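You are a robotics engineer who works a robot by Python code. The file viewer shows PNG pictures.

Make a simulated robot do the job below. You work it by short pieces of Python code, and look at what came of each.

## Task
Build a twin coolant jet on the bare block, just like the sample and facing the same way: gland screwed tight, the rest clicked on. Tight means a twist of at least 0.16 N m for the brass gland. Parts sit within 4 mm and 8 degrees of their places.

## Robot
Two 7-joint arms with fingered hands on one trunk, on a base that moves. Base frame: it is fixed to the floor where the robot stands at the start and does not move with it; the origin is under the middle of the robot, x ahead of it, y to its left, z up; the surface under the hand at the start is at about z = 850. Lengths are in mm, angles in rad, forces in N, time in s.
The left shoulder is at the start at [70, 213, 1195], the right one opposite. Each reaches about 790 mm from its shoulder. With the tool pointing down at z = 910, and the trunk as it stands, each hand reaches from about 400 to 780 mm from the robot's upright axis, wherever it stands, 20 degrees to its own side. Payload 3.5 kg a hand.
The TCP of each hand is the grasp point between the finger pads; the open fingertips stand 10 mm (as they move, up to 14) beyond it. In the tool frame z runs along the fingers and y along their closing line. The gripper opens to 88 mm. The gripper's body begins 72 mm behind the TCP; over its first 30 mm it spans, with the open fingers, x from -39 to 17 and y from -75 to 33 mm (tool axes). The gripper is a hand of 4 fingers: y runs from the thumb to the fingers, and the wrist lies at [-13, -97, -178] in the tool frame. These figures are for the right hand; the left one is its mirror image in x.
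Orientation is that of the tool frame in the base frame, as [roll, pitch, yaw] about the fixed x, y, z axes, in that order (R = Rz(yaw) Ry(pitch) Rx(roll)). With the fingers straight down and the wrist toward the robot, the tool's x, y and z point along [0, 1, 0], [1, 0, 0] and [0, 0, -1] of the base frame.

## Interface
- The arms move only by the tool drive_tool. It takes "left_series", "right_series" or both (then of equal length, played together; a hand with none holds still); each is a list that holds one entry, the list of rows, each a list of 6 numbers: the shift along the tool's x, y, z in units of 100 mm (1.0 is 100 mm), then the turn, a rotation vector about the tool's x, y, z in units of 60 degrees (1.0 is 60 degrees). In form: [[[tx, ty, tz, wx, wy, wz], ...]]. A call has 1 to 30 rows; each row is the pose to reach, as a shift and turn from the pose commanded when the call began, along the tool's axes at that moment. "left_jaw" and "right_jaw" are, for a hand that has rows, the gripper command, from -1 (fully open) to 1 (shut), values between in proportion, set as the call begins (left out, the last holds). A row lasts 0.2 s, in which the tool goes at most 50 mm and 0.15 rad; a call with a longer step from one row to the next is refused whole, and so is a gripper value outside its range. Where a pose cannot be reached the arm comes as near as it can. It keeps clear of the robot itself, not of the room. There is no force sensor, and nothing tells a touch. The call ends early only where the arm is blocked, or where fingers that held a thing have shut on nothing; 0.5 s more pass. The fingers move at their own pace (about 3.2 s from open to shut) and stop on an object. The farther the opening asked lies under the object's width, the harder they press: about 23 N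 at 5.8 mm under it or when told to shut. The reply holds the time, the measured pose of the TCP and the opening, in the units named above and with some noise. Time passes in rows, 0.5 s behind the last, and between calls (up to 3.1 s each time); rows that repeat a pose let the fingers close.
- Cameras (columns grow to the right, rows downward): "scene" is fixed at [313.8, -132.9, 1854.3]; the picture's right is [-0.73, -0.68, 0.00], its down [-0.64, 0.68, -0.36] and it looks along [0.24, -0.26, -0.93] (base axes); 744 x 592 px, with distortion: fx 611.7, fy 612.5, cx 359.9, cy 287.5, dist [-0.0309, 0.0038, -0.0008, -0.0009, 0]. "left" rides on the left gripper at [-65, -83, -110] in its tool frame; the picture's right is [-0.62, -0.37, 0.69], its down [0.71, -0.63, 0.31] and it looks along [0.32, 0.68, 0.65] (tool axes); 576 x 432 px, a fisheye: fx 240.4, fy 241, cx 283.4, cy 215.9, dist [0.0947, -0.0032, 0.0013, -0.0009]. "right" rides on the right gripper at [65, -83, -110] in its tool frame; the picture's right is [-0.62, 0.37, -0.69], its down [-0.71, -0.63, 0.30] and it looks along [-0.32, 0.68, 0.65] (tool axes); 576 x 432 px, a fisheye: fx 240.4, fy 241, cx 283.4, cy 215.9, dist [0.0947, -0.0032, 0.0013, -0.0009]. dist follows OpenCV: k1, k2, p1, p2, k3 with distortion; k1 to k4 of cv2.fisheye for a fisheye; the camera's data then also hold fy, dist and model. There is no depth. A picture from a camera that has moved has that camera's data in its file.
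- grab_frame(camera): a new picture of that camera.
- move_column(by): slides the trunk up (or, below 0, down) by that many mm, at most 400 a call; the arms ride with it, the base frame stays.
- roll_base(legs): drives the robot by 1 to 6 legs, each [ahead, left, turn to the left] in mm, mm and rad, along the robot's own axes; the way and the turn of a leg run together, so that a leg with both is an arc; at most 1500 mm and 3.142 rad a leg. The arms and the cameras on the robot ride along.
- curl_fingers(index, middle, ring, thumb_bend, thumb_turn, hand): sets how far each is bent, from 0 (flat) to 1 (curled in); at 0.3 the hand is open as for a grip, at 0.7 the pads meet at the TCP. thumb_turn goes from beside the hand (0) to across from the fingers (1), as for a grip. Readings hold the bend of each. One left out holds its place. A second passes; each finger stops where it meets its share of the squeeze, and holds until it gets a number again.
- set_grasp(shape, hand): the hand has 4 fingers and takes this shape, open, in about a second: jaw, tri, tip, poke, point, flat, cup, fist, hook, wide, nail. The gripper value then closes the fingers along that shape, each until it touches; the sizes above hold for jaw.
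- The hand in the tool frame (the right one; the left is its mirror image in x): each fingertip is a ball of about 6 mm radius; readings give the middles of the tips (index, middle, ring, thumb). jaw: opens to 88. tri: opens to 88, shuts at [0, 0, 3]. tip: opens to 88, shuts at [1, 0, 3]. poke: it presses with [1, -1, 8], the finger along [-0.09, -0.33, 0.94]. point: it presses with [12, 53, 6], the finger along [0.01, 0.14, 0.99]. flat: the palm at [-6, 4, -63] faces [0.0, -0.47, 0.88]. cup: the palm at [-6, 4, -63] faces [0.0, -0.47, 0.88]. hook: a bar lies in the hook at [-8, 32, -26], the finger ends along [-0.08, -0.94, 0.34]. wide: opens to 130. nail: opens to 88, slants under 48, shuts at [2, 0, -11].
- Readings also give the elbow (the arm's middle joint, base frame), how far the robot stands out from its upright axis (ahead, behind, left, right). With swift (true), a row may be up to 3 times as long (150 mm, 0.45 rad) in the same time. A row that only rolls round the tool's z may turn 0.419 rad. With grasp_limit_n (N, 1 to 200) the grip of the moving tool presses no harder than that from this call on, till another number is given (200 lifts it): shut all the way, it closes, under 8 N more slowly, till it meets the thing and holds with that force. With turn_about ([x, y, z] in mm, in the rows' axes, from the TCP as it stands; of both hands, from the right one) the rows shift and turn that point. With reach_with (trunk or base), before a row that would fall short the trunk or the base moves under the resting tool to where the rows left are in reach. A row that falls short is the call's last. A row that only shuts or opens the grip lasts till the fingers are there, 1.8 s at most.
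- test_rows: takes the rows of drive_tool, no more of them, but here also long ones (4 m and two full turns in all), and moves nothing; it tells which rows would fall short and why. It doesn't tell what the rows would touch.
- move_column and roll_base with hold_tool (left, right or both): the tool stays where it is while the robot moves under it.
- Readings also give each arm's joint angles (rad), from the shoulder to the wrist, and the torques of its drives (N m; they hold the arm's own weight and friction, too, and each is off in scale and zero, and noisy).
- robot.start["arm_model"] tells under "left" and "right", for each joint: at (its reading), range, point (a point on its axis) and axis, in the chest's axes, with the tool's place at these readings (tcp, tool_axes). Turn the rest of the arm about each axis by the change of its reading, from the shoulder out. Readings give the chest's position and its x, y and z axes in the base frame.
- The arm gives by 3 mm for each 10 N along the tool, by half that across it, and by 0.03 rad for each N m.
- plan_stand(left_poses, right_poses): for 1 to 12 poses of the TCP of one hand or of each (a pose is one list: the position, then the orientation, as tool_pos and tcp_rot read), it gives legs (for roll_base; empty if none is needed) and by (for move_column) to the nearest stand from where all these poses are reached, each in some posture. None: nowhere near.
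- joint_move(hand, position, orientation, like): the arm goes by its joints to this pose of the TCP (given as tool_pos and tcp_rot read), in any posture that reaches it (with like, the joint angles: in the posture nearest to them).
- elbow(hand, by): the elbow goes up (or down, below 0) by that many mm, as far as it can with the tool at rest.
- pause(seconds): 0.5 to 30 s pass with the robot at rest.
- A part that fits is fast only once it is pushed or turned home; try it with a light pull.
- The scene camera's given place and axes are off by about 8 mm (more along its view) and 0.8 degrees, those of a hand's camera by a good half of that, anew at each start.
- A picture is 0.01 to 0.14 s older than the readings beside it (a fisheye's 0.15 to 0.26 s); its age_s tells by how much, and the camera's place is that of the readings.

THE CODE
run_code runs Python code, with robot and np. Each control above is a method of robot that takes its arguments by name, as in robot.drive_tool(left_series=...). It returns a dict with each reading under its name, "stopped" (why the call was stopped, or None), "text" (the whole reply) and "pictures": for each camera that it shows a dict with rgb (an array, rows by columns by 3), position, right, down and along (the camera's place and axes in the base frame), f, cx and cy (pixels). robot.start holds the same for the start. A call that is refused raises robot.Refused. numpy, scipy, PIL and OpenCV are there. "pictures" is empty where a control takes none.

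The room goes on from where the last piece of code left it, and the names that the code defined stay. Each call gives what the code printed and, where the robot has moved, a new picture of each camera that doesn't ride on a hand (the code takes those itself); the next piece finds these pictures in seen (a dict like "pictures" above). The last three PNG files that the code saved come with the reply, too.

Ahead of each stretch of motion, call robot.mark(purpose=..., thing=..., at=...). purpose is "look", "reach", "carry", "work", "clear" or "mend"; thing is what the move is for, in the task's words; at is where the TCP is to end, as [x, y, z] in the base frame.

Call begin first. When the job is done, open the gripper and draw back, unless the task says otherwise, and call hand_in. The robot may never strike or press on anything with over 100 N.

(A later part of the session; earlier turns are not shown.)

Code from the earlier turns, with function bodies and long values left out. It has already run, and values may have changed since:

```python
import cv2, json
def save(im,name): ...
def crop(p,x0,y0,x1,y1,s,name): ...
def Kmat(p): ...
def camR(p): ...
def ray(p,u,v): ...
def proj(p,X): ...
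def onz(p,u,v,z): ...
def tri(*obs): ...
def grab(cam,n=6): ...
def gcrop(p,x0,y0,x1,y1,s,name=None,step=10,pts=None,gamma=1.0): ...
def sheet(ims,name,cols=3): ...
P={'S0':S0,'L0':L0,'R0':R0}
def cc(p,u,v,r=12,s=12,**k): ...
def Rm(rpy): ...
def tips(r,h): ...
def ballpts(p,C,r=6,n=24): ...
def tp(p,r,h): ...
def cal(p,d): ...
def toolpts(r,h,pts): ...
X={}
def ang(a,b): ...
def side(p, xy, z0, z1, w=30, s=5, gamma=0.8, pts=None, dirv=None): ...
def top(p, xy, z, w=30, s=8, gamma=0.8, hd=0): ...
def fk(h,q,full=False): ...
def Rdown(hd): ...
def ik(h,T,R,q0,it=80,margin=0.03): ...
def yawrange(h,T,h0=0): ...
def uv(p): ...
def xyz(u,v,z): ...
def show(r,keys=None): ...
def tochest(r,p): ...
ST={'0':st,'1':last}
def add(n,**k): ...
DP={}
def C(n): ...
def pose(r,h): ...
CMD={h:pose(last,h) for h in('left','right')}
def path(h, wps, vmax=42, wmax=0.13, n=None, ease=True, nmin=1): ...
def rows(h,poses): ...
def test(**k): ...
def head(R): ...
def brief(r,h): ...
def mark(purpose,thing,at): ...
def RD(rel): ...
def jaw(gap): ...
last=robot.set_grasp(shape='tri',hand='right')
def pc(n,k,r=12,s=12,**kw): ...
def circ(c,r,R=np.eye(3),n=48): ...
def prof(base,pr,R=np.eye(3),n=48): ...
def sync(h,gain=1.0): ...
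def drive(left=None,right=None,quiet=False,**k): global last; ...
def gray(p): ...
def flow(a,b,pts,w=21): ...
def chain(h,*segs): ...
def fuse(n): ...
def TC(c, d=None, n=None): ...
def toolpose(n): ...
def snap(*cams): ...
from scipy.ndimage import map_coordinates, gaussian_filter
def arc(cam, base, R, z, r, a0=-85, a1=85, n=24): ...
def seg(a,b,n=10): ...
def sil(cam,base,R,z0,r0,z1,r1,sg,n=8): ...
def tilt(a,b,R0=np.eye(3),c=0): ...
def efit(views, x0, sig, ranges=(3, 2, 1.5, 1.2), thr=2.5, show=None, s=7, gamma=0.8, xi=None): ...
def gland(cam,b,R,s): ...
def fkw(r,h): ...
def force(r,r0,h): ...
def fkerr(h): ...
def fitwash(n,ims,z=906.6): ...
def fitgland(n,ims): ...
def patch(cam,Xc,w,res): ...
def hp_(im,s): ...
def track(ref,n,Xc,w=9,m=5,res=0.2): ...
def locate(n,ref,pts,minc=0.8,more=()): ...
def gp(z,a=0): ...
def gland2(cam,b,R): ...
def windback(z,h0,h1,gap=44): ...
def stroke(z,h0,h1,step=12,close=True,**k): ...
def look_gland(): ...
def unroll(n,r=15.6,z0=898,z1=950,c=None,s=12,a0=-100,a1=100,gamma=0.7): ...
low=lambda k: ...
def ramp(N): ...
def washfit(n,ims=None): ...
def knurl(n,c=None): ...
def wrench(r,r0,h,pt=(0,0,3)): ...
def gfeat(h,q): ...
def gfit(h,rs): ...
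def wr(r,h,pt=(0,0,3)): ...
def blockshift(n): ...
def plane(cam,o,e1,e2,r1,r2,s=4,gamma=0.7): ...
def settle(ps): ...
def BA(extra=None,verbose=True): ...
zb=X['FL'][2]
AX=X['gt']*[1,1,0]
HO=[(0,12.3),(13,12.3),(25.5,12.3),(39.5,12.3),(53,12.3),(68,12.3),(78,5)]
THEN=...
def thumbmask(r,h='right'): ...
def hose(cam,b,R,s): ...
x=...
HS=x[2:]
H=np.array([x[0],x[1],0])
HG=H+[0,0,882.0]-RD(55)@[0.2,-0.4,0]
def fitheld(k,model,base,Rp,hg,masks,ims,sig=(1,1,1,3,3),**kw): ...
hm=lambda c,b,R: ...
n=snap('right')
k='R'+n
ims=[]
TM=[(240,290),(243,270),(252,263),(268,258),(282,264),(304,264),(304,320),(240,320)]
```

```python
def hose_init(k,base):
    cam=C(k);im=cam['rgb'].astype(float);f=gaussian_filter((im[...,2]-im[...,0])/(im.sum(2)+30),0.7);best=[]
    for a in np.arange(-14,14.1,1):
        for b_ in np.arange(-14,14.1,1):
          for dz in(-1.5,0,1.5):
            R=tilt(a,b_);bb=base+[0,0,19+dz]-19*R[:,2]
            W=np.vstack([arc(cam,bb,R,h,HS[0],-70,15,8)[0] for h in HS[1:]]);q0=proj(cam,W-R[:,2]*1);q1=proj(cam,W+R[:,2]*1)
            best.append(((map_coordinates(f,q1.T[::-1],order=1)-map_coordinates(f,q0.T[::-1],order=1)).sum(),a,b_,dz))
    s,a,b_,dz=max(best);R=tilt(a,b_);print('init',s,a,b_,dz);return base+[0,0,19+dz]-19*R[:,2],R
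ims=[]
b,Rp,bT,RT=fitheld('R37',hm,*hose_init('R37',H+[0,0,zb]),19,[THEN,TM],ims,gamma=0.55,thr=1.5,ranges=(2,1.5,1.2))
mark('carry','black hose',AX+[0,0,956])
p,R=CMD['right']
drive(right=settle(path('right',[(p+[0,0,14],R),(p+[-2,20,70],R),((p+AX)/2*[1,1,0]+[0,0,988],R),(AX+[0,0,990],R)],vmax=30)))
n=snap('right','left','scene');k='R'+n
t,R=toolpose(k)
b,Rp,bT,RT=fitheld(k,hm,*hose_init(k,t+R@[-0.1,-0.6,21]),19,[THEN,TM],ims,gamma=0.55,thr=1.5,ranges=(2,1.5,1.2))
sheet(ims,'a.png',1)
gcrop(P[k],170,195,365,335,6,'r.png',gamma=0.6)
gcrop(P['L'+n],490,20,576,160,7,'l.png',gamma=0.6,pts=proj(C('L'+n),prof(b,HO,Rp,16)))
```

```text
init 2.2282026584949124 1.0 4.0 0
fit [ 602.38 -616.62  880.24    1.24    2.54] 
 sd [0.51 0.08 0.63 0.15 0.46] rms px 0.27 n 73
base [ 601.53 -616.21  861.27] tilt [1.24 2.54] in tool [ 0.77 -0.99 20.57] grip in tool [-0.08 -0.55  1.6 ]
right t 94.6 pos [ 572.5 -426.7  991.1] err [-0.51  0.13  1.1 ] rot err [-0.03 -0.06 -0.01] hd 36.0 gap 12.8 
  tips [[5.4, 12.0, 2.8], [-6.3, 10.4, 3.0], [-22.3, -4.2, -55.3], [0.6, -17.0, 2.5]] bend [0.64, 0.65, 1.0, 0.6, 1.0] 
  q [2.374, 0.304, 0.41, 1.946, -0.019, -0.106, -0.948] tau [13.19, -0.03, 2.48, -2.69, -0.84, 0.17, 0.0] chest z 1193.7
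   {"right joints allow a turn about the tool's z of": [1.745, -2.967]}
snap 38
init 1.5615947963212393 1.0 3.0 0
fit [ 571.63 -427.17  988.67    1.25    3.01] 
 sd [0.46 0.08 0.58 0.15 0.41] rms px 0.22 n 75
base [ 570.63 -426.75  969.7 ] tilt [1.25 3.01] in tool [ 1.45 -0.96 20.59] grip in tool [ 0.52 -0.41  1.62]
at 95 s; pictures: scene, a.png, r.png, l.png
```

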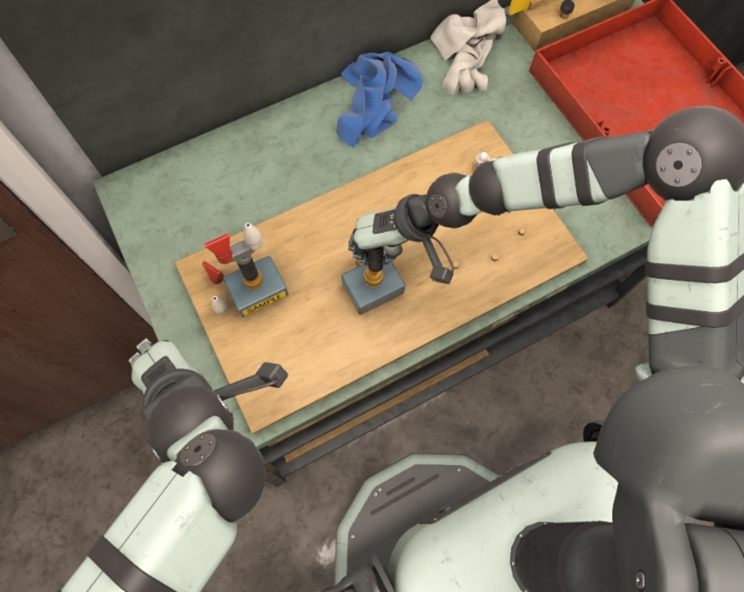

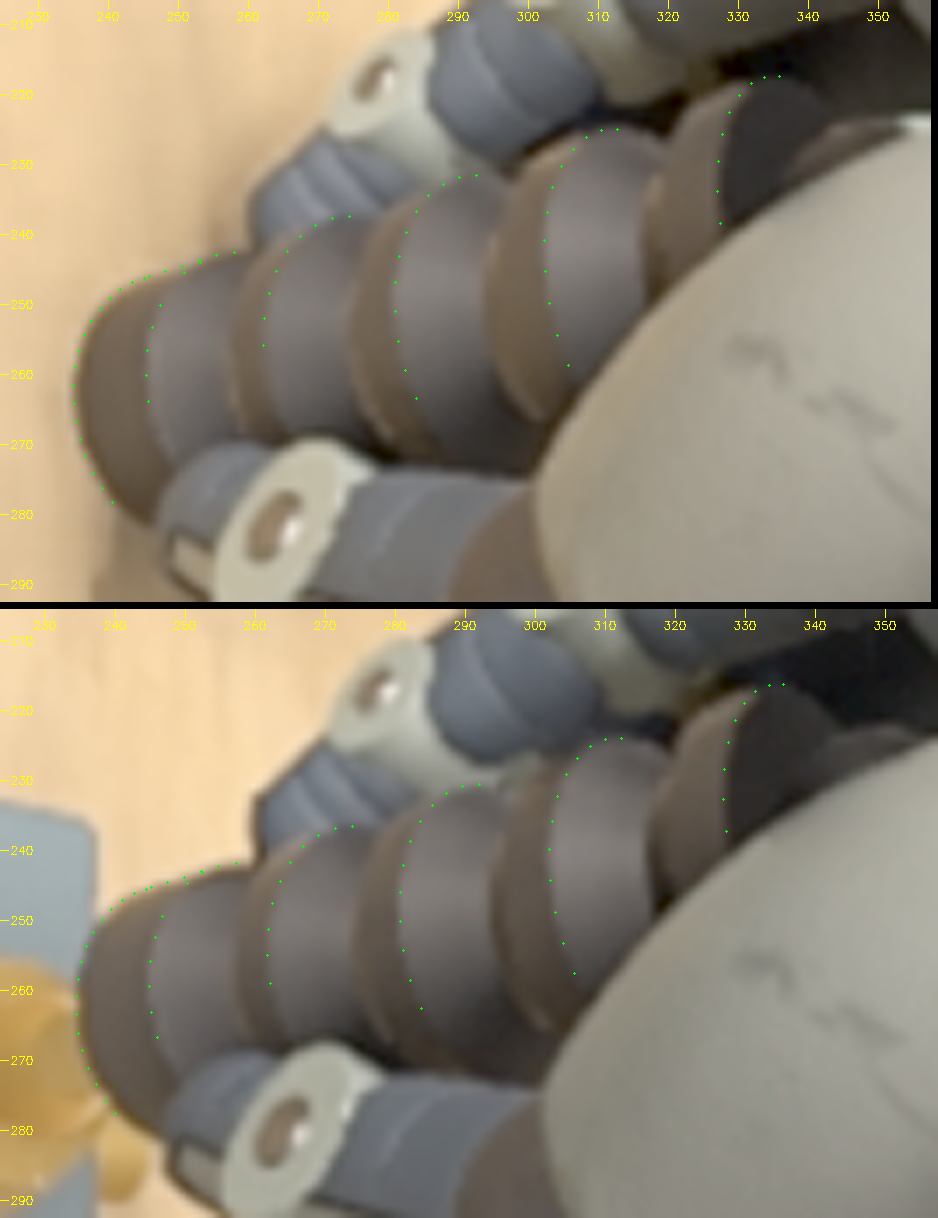

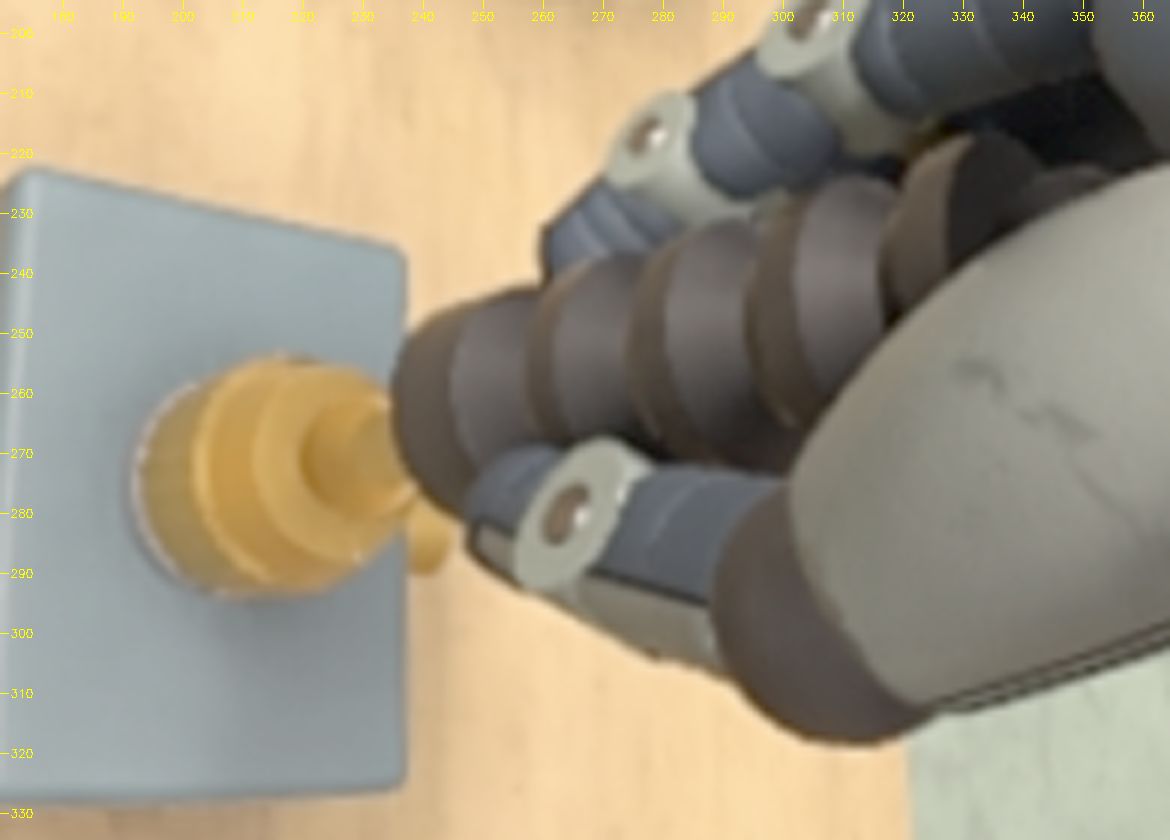

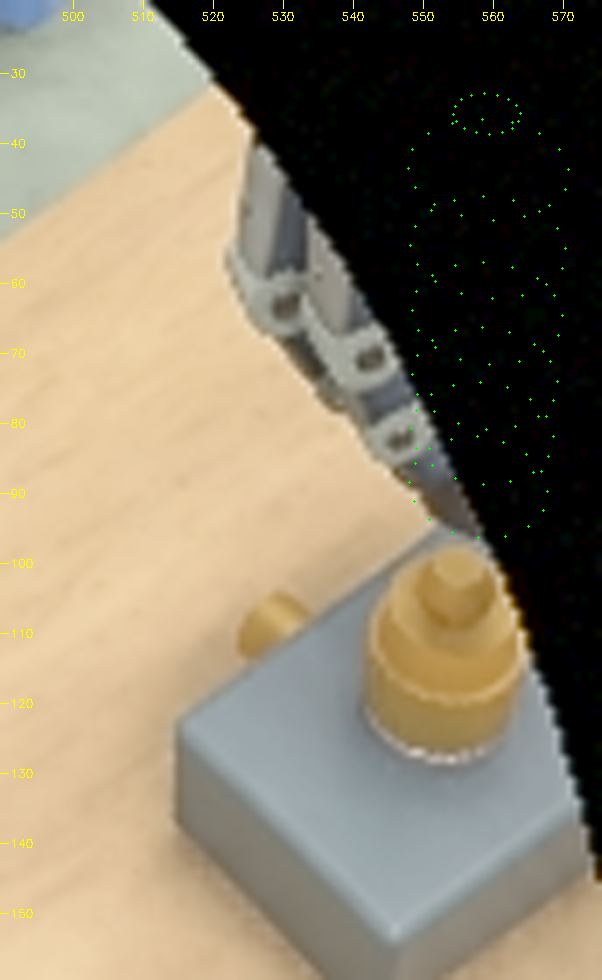

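```python
LB=['bFL','bFR','bBR','bBL','sFR','sBR','sFL','w',low('bFL'),low('bFR'),low('sFR')]
locate('R38','R21',[a for a in LB if not(isinstance(a,str) and a=='bBL')],0.7)
def gl_fixed(c,x): 
    b=[x[0],x[1],x[2]];I=np.eye(3)
    return [arc(c,b,I,17.27,15.56,-100,100),arc(c,b,I,28,12.63,-100,100),sil(c,b,I,0,15.56,17,15.56,1),sil(c,b,I,0,15.56,17,15.56,-1)]
HM=[(233,262),(236,246),(256,238),(300,238),(300,300),(246,300),(244,284),(236,276)]
ims=[];g_=efit([(C('R38'),gl_fixed,[HM])],[*AX[:2],X['gt'][2]-39.1],[2,2,0.1],show=ims)
t,R=toolpose('R38')
b,Rp,bT,RT=fitheld('R38',hm,t+R@[0.9,-1,20.7],R@RT,19,[THEN,TM],ims,sig=(.5,.5,.5,3,3),gamma=0.55,thr=1.5,ranges=(2,1.5,1.2))
print('cmd err',t-CMD['right'][0]);f38=fkw(last,'right')[0]
CMD['right']=(t,R);Rt=Rp.T@R;TG=(g_*[1,1,0]+AX)/2;OFF=np.zeros(3)
def gp(z,a=0):
    R=tilt(0,0,Rt,a);return TG+OFF+[0,0,z]-R@bT,R
drive(right=settle(path('right',[gp(958),gp(949)],vmax=7)))
n=snap('right');k='R'+n;free=last
locate(k,'R38',LB,0.75);t,R=toolpose(k)
b,Rp,_,_=fitheld(k,hm,t+R@bT,R@RT,19,[THEN,TM],ims,sig=(.3,.3,.3,3,3),gamma=0.55,thr=1.5,ranges=(2,1.5,1.2))
print('off',b-TG,'cmd err',t-CMD['right'][0],'F',wr(last,'right'))
sheet(ims,'a.png',2)
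```

```text
R38 ncc [np.float64(0.96), np.float64(0.84), np.float64(0.62), np.float64(0.89), np.float64(0.96), np.float64(0.81), np.float64(0.5), np.float64(0.95), np.float64(0.94), np.float64(0.92)] DP [-1.01 -0.94  0.29 -0.1   0.03  0.04] sd [0.56 0.59 0.38 0.11 0.11 0.1 ] res [0.26 0.45 1.03 0.1  0.16 0.8  0.56 0.36] tool [ 571.87 -426.38  989.68]
fit [ 572.42 -426.88  907.27] 
 sd [0.11 0.08 0.1 ] rms px 0.33 n 64
fit [ 571.3  -426.19  987.97    1.22    3.06] 
 sd [0.29 0.07 0.37 0.15 0.3 ] rms px 0.23 n 75
base [ 570.29 -425.79  969.  ] tilt [1.22 3.06] in tool [ 1.43 -0.92 20.67] grip in tool [ 0.49 -0.35  1.71]
cmd err [-1.14  0.45 -0.32]
right t 95.6 pos [ 573.5 -426.8  970.6] err [0.3  0.21 0.86] rot err [ 0.45 -0.    0.08] hd 36.0 gap 12.8 
  tips [[8.5, 12.1, 4.1], [-8.4, 10.9, 3.4], [-22.3, -4.2, -55.3], [-0.1, -15.9, 2.4]] bend [0.63, 0.66, 1.0, 0.6, 1.0] 
  q [2.32, 0.302, 0.394, 1.97, -0.049, 0.012, -1.005] tau [13.12, -0.67, 3.01, -2.32, -0.82, 0.22, 0.07] chest z 1193.7
   {"right joints allow a turn about the tool's z of": [2.094, -2.793]}
snap 39
R39 ncc [np.float64(0.98), np.float64(0.91), np.float64(0.92), np.float64(0.85), np.float64(0.93), np.float64(0.97), np.float64(0.91), np.float64(0.83), np.float64(0.97), np.float64(0.96), np.float64(0.89)] DP [ 1.67 -0.63 -0.85 -0.01  0.03  0.08] sd [0.45 0.37 0.28 0.07 0.1  0.08] res [0.19 0.39 0.22 0.11 0.23 0.22 0.12 0.25 0.23 0.28 0.25] tool [ 573.7  -427.72  971.24]
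fit [ 573.26 -427.48  969.47   -1.93   -1.11] 
 sd [0.2  0.07 0.23 0.17 0.23] rms px 0.29 n 75
base [ 573.63 -428.12  950.48] tilt [-1.93 -1.11] in tool [ 0.61 -1.02 20.73] grip in tool [ 0.53 -0.28  1.74]
off [  0.91  -1.26 950.48] cmd err [ 0.51 -0.71  1.5 ] F [-0.21  0.21  0.56  0.01  0.   -0.02]
at 96 s; pictures: scene, a.png
```

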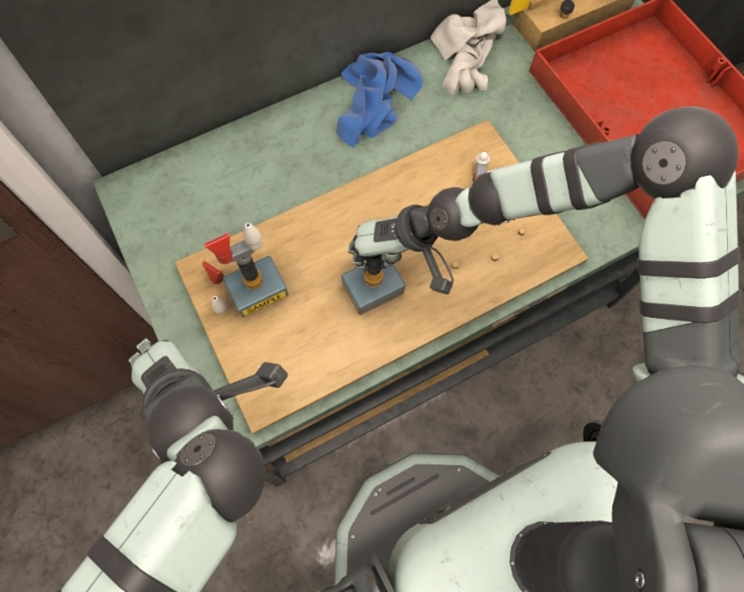

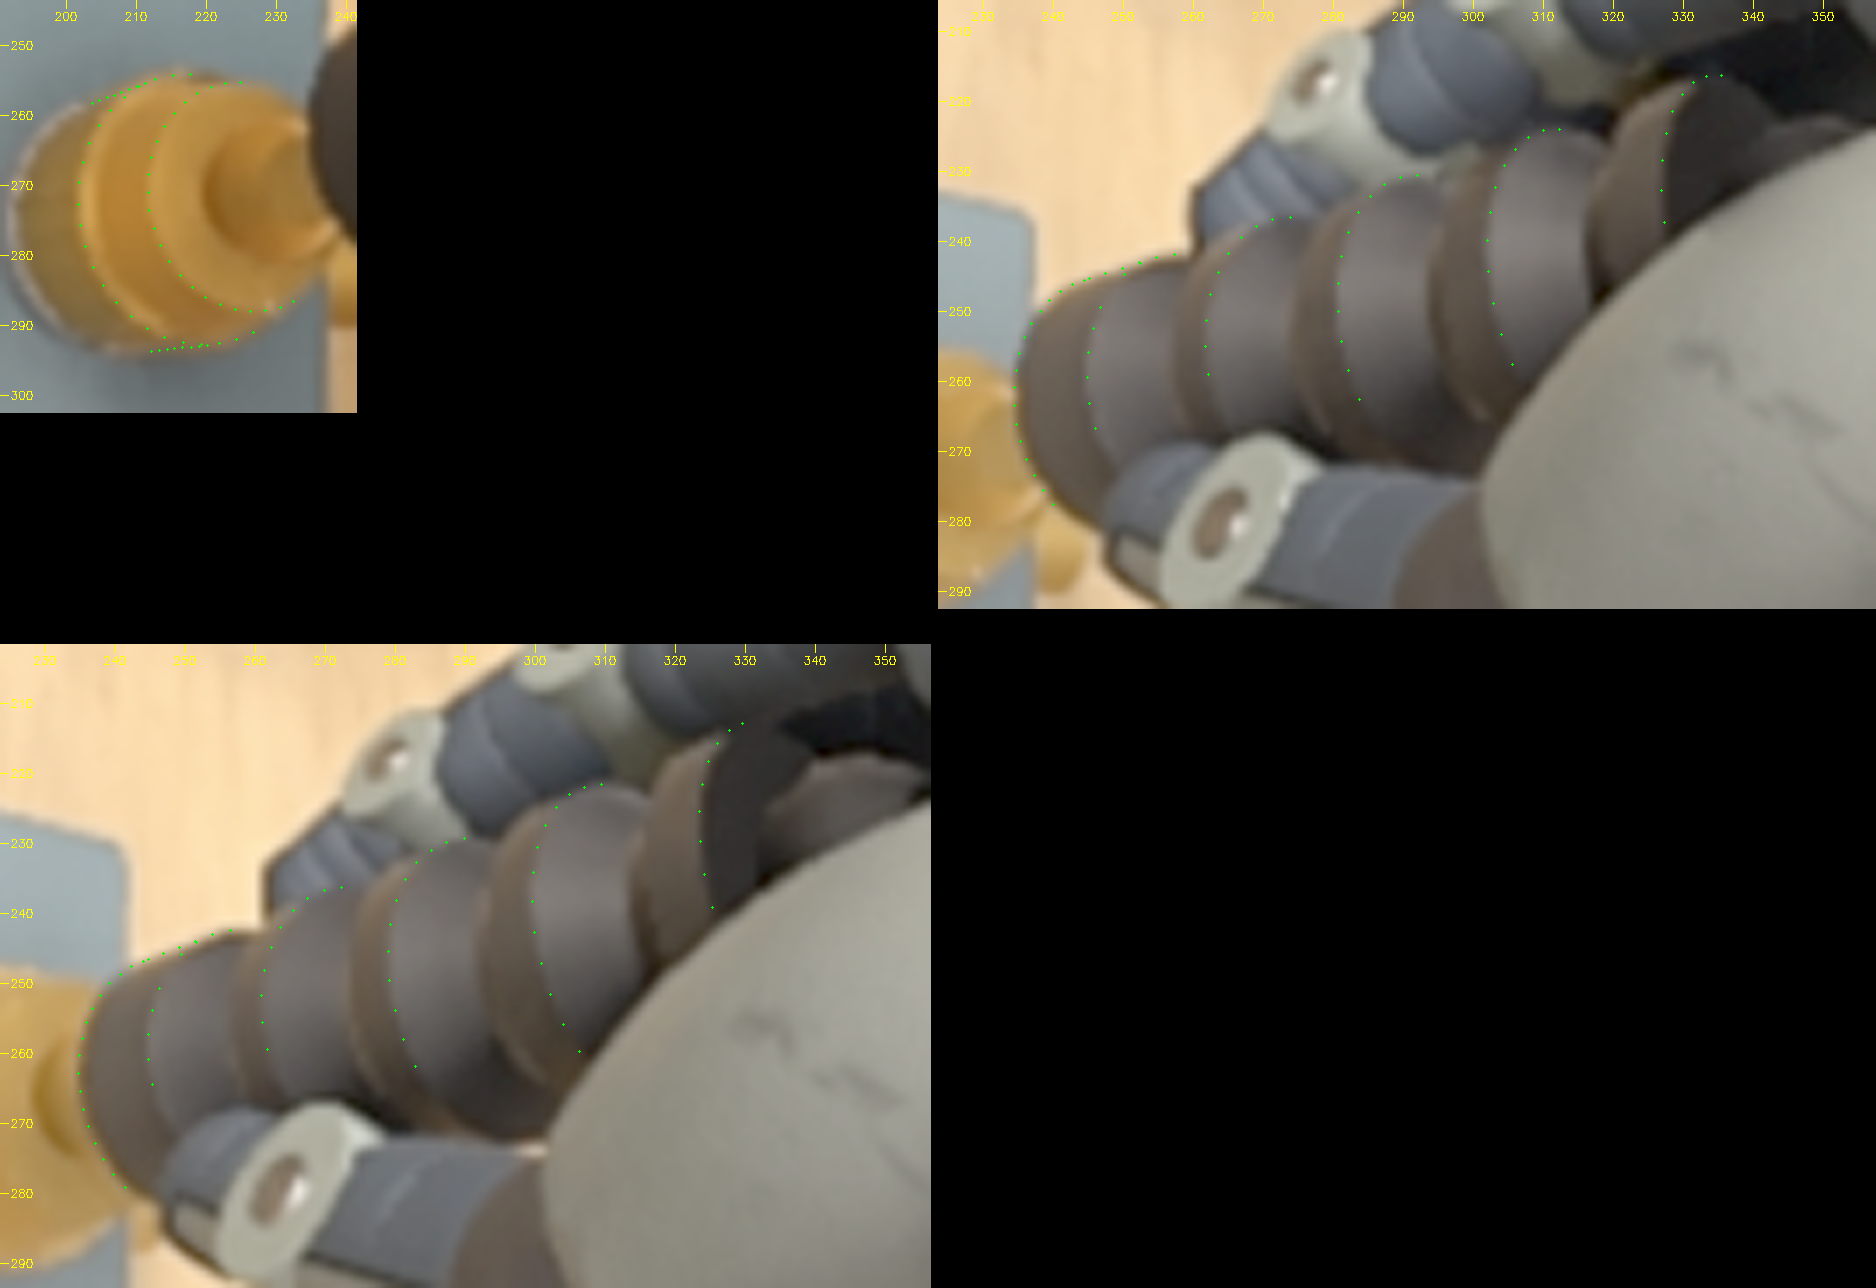

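```python
t,R=toolpose('R39');CMD['right']=(t,R);bT=(bT+2*R.T@(b-t))/3;Rt=tilt(1.3,0.7)@R;RT=R.T@Rp
drive(right=[gp(948),gp(945.5),gp(943),gp(941),gp(940.5)])
def check_hose(ref):
    global b,Rp,k
    n=snap('right');k='R'+n;ims=[]
    locate(k,ref,LB,0.75);t,R=toolpose(k)
    b,Rp,_,_=fitheld(k,hm,*hose_init(k,t+R@[0.5,-0.3,1.7]-[0,0,19]),19,[THEN,TM],ims,sig=(.5,.5,.7,3,3),gamma=0.55,thr=1.5,ranges=(2,1.5,1.2))
    print('off',b-TG,'cmd err',t-CMD['right'][0],'F',wr(last,'right',(0,0,15)))
    gcrop(P[k],195,205,355,305,7,'a.png',gamma=0.6,pts=proj(C(k),np.vstack([a for a,_ in hm(C(k),b,Rp)])))
check_hose('R39')
```

```text
right t 96.7 pos [ 572.3 -426.   963. ] err [-0.88  1.17  1.75] rot err [-0.61 -0.04  0.17] hd 36.1 gap 12.8 
  tips [[8.5, 12.1, 4.1], [-8.4, 10.9, 3.4], [-22.3, -4.2, -55.3], [-0.1, -15.9, 2.4]] bend [0.63, 0.66, 1.0, 0.6, 1.0] 
  q [2.293, 0.304, 0.393, 1.957, -0.061, 0.009, -1.009] tau [13.07, -0.66, 2.79, -2.2, -0.84, 0.23, 0.03] chest z 1193.7
   {"right joints allow a turn about the tool's z of": [2.269, -2.793]}
snap 40
R40 ncc [np.float64(0.99), np.float64(0.97), np.float64(0.98), np.float64(0.9), np.float64(0.97), np.float64(0.96), np.float64(0.96), np.float64(0.87), np.float64(0.98), np.float64(0.97), np.float64(0.97)] DP [ 1.01 -0.59  0.42 -0.04  0.08  0.1 ] sd [0.43 0.39 0.24 0.08 0.1  0.08] res [0.23 0.03 0.23 0.38 0.13 0.16 0.06 0.07 0.04 0.03 0.15] tool [ 573.47 -426.52  962.43]
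init 1.6895145676358738 -1.0 -1.0 0
fit [ 573.12 -426.36  960.55   -1.25   -0.53] 
 sd [0.35 0.08 0.41 0.16 0.32] rms px 0.25 n 75
base [ 573.29 -426.77  941.56] tilt [-1.25 -0.53] in tool [ 0.42 -0.99 20.84] grip in tool [ 0.39 -0.26  1.85]
off [  0.57   0.09 941.56] cmd err [0.29 0.65 1.18] F [ 0.19  0.24 -0.19  0.01  0.    0.02]
at 97 s; pictures: scene, a.png
```

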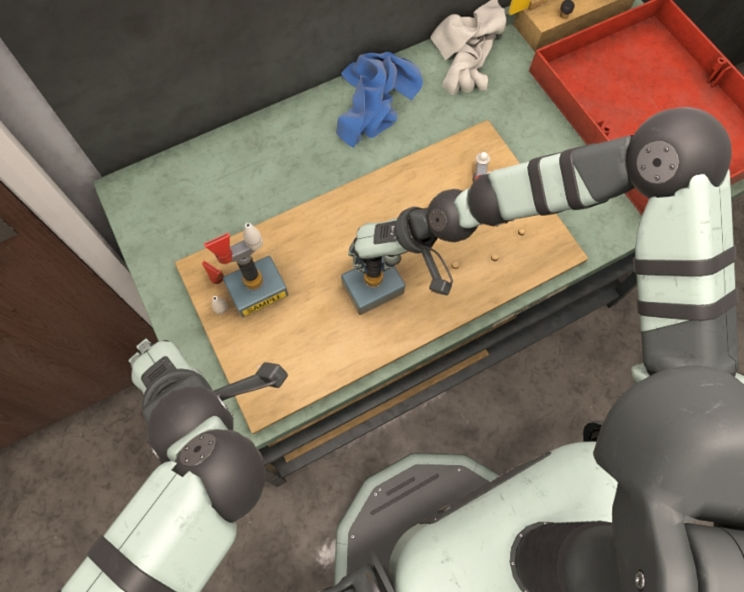

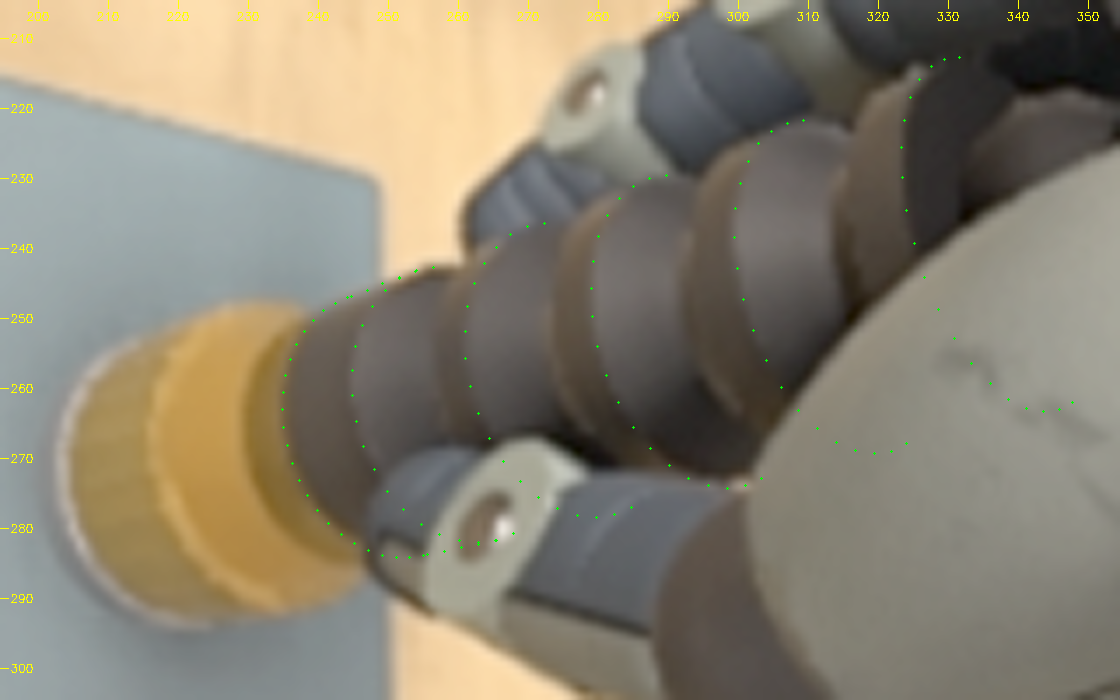

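```python
mark('work','black hose',gp(935)[0])
OFF=np.array([-0.4,0,0]);Rt=tilt(0.8,0.3)@Rt
drive(right=[gp(z) for z in (938.5,936.5,934.5,932.5,931,930.8)])
check_hose('R40')
```

```text
right t 98.2 pos [ 573.3 -426.7  956.9] err [0.41 0.76 5.36] rot err [-0.3  -0.31  0.07] hd 36.0 gap 13.0 
  tips [[5.5, 12.4, 2.2], [-8.1, 11.8, 2.7], [-22.3, -4.2, -55.3], [-0.6, -17.4, 2.4]] bend [0.64, 0.66, 1.0, 0.6, 1.0] 
  q [2.265, 0.312, 0.389, 1.937, -0.08, 0.005, -1.019] tau [9.16, -1.95, 1.9, -0.87, 0.15, -0.25, -0.02] chest z 1195.5
   {"right joints allow a turn about the tool's z of": [2.443, -2.793]}
snap 41
R41 ncc [np.float64(0.98), np.float64(0.96), np.float64(0.98), np.float64(0.87), np.float64(0.98), np.float64(0.96), np.float64(0.97), np.float64(0.81), np.float64(0.99), np.float64(0.96), np.float64(0.97)] DP [0.29 0.25 1.18 0.06 0.07 0.07] sd [0.39 0.36 0.24 0.08 0.09 0.08] res [0.08 0.17 0.16 0.57 0.16 0.03 0.11 0.32 0.22 0.25 0.13] tool [ 574.63 -426.93  955.3 ]
init 1.7619653462213365 1.0 -1.0 0
fit [ 574.11 -427.14  953.15   -0.05    0.37] 
 sd [0.36 0.08 0.43 0.17 0.33] rms px 0.28 n 74
base [ 573.99 -427.16  934.15] tilt [-0.05  0.37] in tool [ 0.38 -1.61 21.1 ] grip in tool [ 0.15 -0.64  2.12]
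off [  1.27  -0.3  934.15] cmd err [1.73 0.53 3.76] F [ 1.05  1.5  -9.44 -0.    0.02  0.05]
at 98 s; pictures: scene, a.png
```

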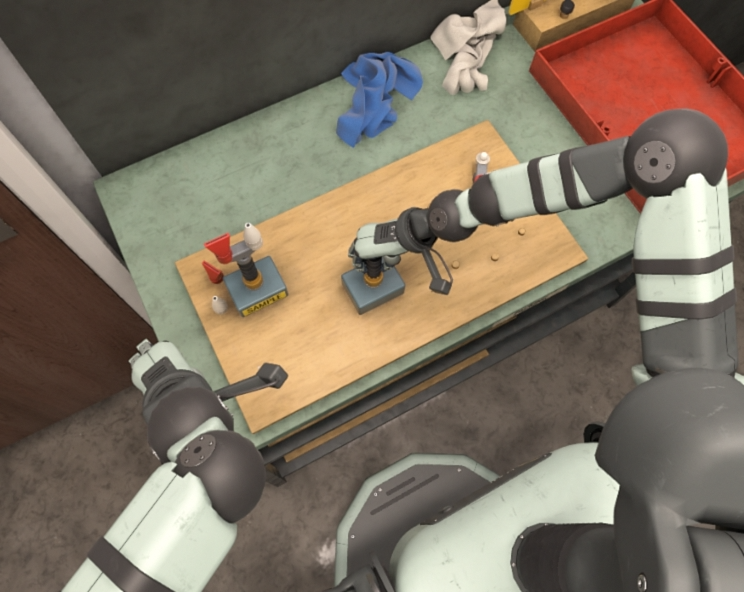

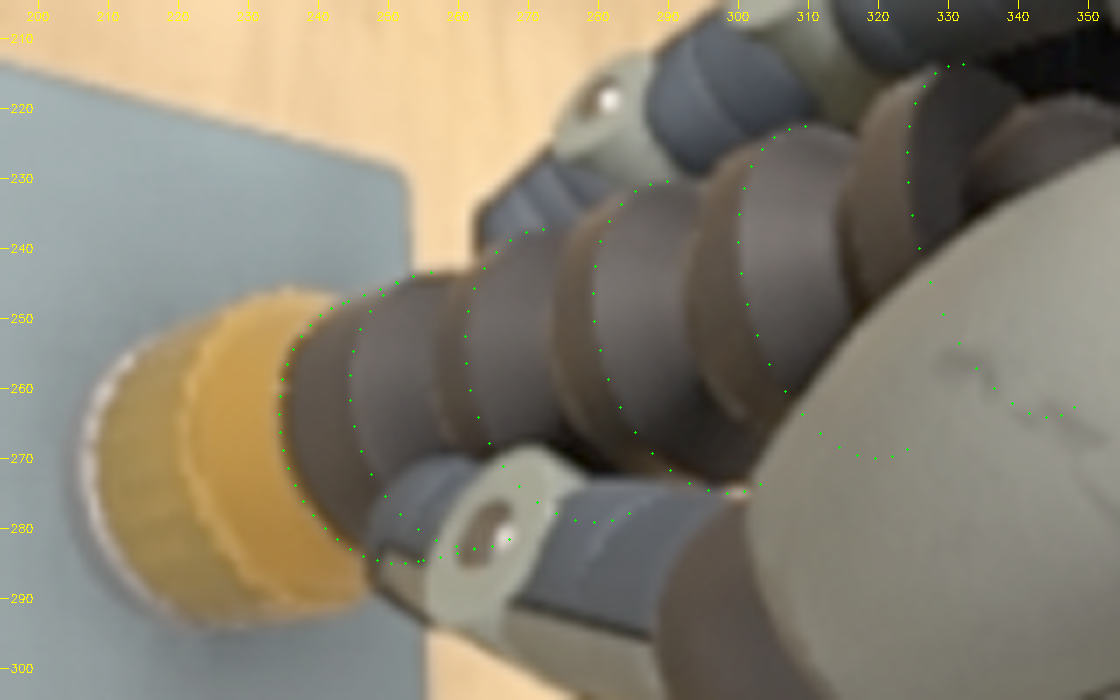

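```python
drive(right=[gp(z) for z in (929,927.5,927.5,931,934.5,936.5,937)])
check_hose('R41')
```

```text
right t 99.8 pos [ 573.1 -427.   957.4] err [ 0.21  0.46 -0.34] rot err [-0.35  0.15  0.07] hd 35.9 gap 13.1 
  tips [[6.1, 12.9, 3.7], [-8.1, 11.8, 2.7], [-22.3, -4.2, -55.3], [-0.6, -17.0, 2.2]] bend [0.64, 0.66, 1.0, 0.6, 1.0] 
  q [2.272, 0.311, 0.389, 1.943, -0.075, 0.0, -1.012] tau [12.96, -0.19, 2.8, -1.74, -1.03, -0.12, -0.02] chest z 1195.9
   {"right joints allow a turn about the tool's z of": [2.269, -2.793]}
snap 42
R42 ncc [np.float64(1.0), np.float64(0.97), np.float64(0.99), np.float64(0.98), np.float64(0.97), np.float64(0.99), np.float64(0.97), np.float64(0.84), np.float64(0.99), np.float64(0.97), np.float64(0.89)] DP [-0.31  0.15  0.8  -0.06  0.04  0.1 ] sd [0.36 0.34 0.22 0.07 0.09 0.07] res [0.02 0.06 0.05 0.27 0.13 0.08 0.1  0.14 0.01 0.04 0.12] tool [ 574.6  -427.05  955.72]
init 1.7383238899910864 1.0 -1.0 0
fit [ 573.97 -427.15  953.5    -0.09    0.3 ] 
 sd [0.38 0.08 0.46 0.17 0.34] rms px 0.28 n 75
base [ 573.87 -427.18  934.5 ] tilt [-0.09  0.3 ] in tool [ 0.44 -1.46 21.17] grip in tool [ 0.29 -0.65  2.19]
off [  1.15  -0.33 934.5 ] cmd err [ 1.71  0.41 -2.02] F [-1.37  0.3   1.02  0.03  0.    0.14]
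at 100 s; pictures: scene, a.png
```

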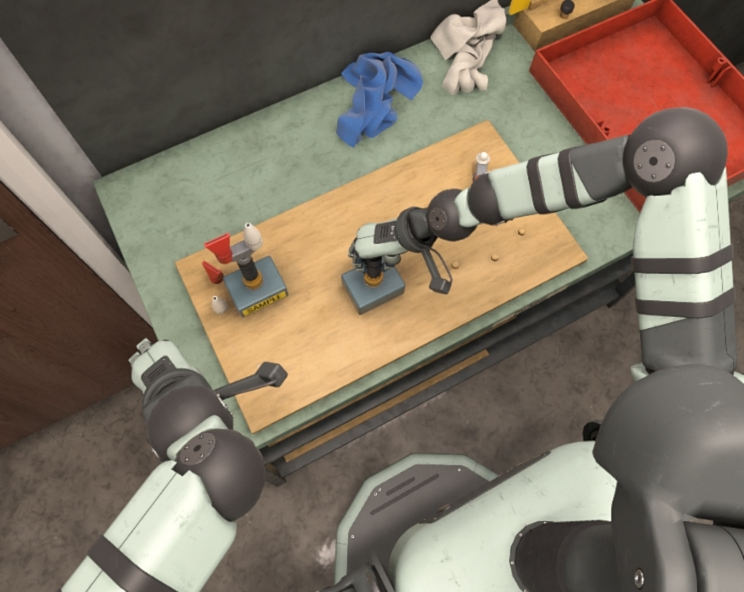

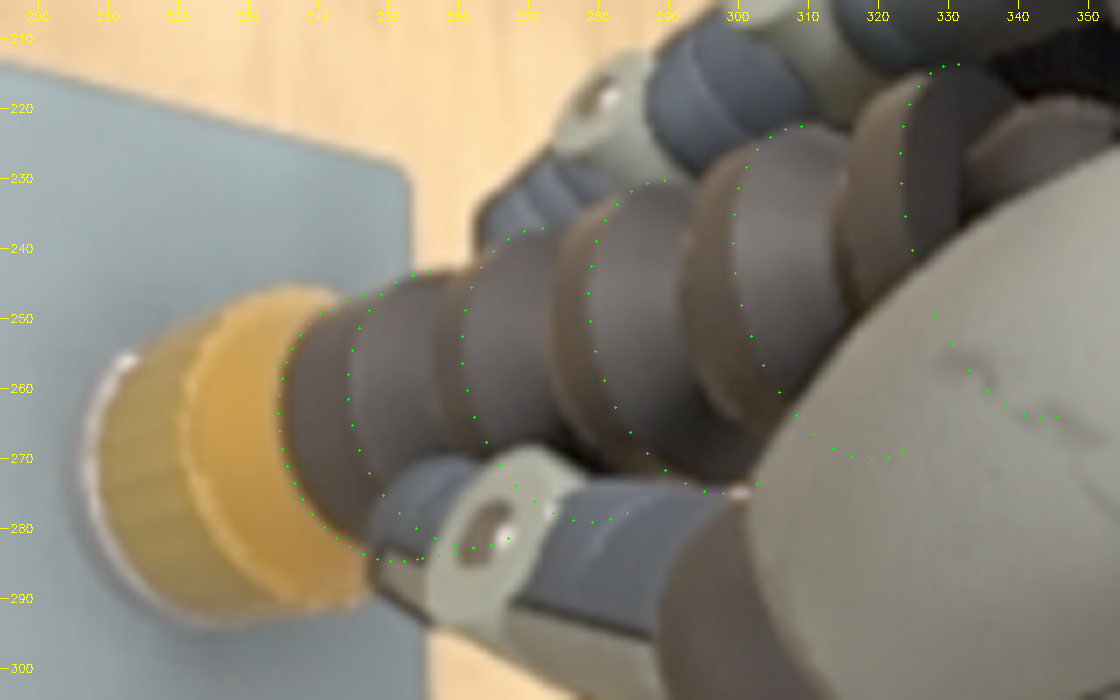

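```python
drive(right=[gp(z) for z in (938.5,939.5,939.5)])
check_hose('R42')
```

```text
right t 100.5 pos [ 573.3 -427.4  957.2] err [ 0.41  0.06 -3.04] rot err [-0.43  0.16 -0.05] hd 35.8 gap 12.9 
  tips [[6.1, 12.9, 3.7], [-8.1, 11.8, 2.7], [-22.3, -4.2, -55.3], [-0.6, -17.0, 2.2]] bend [0.63, 0.66, 1.0, 0.6, 1.0] 
  q [2.276, 0.311, 0.389, 1.948, -0.073, 0.002, -1.011] tau [15.19, 0.03, 4.11, -1.53, -1.58, 0.03, 0.04] chest z 1194.6
   {"right joints allow a turn about the tool's z of": [2.269, -2.793]}
snap 43
R43 ncc [np.float64(1.0), np.float64(0.97), np.float64(0.99), np.float64(0.99), np.float64(0.99), np.float64(0.99), np.float64(0.99), np.float64(0.94), np.float64(0.99), np.float64(0.98), np.float64(0.93)] DP [-0.18 -0.02  0.41 -0.03 -0.01  0.04] sd [0.34 0.33 0.21 0.07 0.08 0.07] res [0.03 0.03 0.17 0.03 0.03 0.03 0.03 0.14 0.02 0.03 0.03] tool [ 574.34 -427.22  956.1 ]
init 1.8354616682923035 1.0 1.0 -1.5
fit [ 574.18 -427.05  953.21   -0.13    0.43] 
 sd [0.39 0.08 0.47 0.17 0.35] rms px 0.23 n 76
base [ 574.04 -427.09  934.21] tilt [-0.13  0.43] in tool [ 0.41 -0.95 21.86] grip in tool [ 0.25 -0.13  2.88]
off [  1.32  -0.24 934.21] cmd err [ 1.45  0.24 -4.14] F [-2.28  0.73  5.6   0.01 -0.02  0.11]
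at 101 s; pictures: scene, a.png
```

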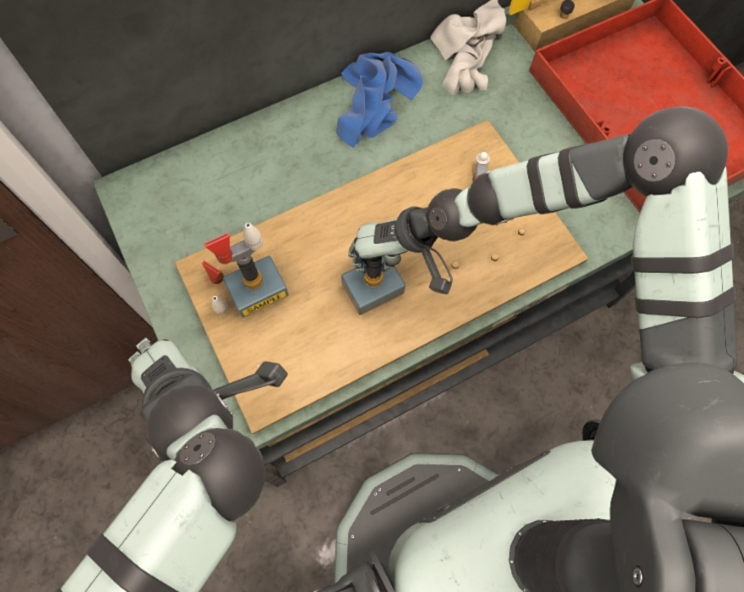

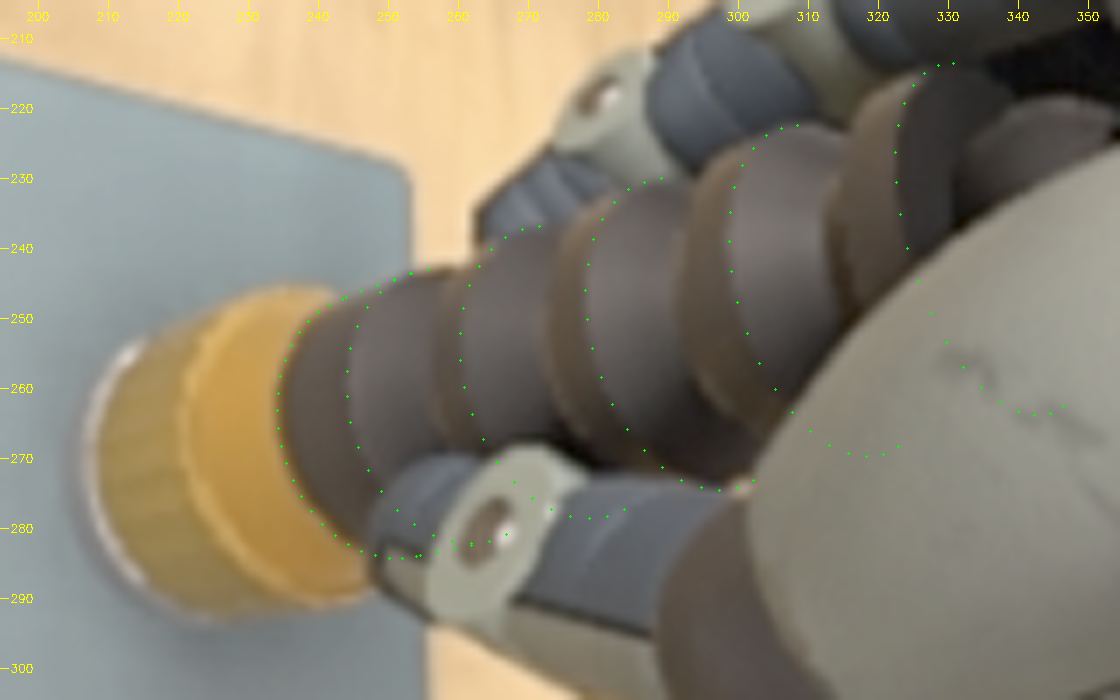

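```python
Yc=(X['Yr']+X['Yw'])/2*[1,1,0];d=X['Yr']-X['Yw'];Yh=np.degrees(np.arctan2(d[1],d[0]))-90+19;print(Yc,Yh)
mark('clear','black hose',AX+[0,0,1035])
OFF=np.array([0.3,0,0])
drive(right=[gp(936)]*6,right_jaw=jaw(48))
assert last['right_finger_gap']>36
p,R=CMD['right'];sh=-RD(55)@[2,0,0]
mark('reach','grey Y piece',Yc+[0,0,890])
drive(right=settle(path('right',[(p+sh+[0,0,25],RD(55)),(p+sh+[0,0,70],RD(55)),(p+[2,-35,84],RD(55)),(Yc+[0,70,985],RD(55)),(Yc+[0,0,940],RD(Yh))],vmax=32)))
ny=snap('right','left','scene');k='R'+ny
ring=np.array([[-22,18.6,-32],[-22,1,-30],last['right_fingertips'][2]])
gcrop(P[k],170,170,400,350,6,'r.png',gamma=0.6,pts=np.vstack([proj(C(k),[X['Yr'],X['Yw']])]+[ballpts(TC('R'),c,6.5,16) for c in ring]))
gcrop(P[k],0,0,576,432,2,'a.png',step=50,pts=proj(C(k),np.array(list(X.values()))))
```

```text
[ 574.62 -724.83    0.  ] 54.751078098010424
right t 102.2 pos [ 574.7 -426.3  956.4] err [ 1.11  1.16 -0.34] rot err [-0.34 -0.06  0.07] hd 36.0 gap 47.6 
  tips [[7.1, 30.2, 3.1], [-7.8, 29.1, 3.2], [-20.9, -6.1, -47.5], [0.2, -31.1, 2.5]] bend [0.48, 0.49, 0.95, 0.5, 1.0] 
  q [2.269, 0.309, 0.389, 1.939, -0.077, 0.0, -1.014] tau [13.44, -0.57, 2.81, -1.93, -0.77, 0.23, 0.01] chest z 1194.7
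   {"right joints allow a turn about the tool's z of": [2.269, -2.793]}
right t 105.9 pos [ 575.6 -724.5  940.6] err [0.98 0.33 0.6 ] rot err [-0.15 -0.29  0.19] hd 35.9 gap 47.7 
  tips [[7.1, 30.2, 3.1], [-7.8, 29.1, 3.2], [-20.7, -5.9, -45.9], [0.2, -31.1, 2.5]] bend [0.48, 0.49, 0.95, 0.5, 1.0] 
  q [2.011, 0.677, 0.206, 1.117, -0.26, -0.77, -1.333] tau [15.49, -3.78, 2.3, -3.16, -0.66, 0.17, 0.07] chest z 1195.5
   {"right joints allow a turn about the tool's z of": [2.618, -0.524]}
snap 44
at 106 s; pictures: scene, r.png, a.png
```

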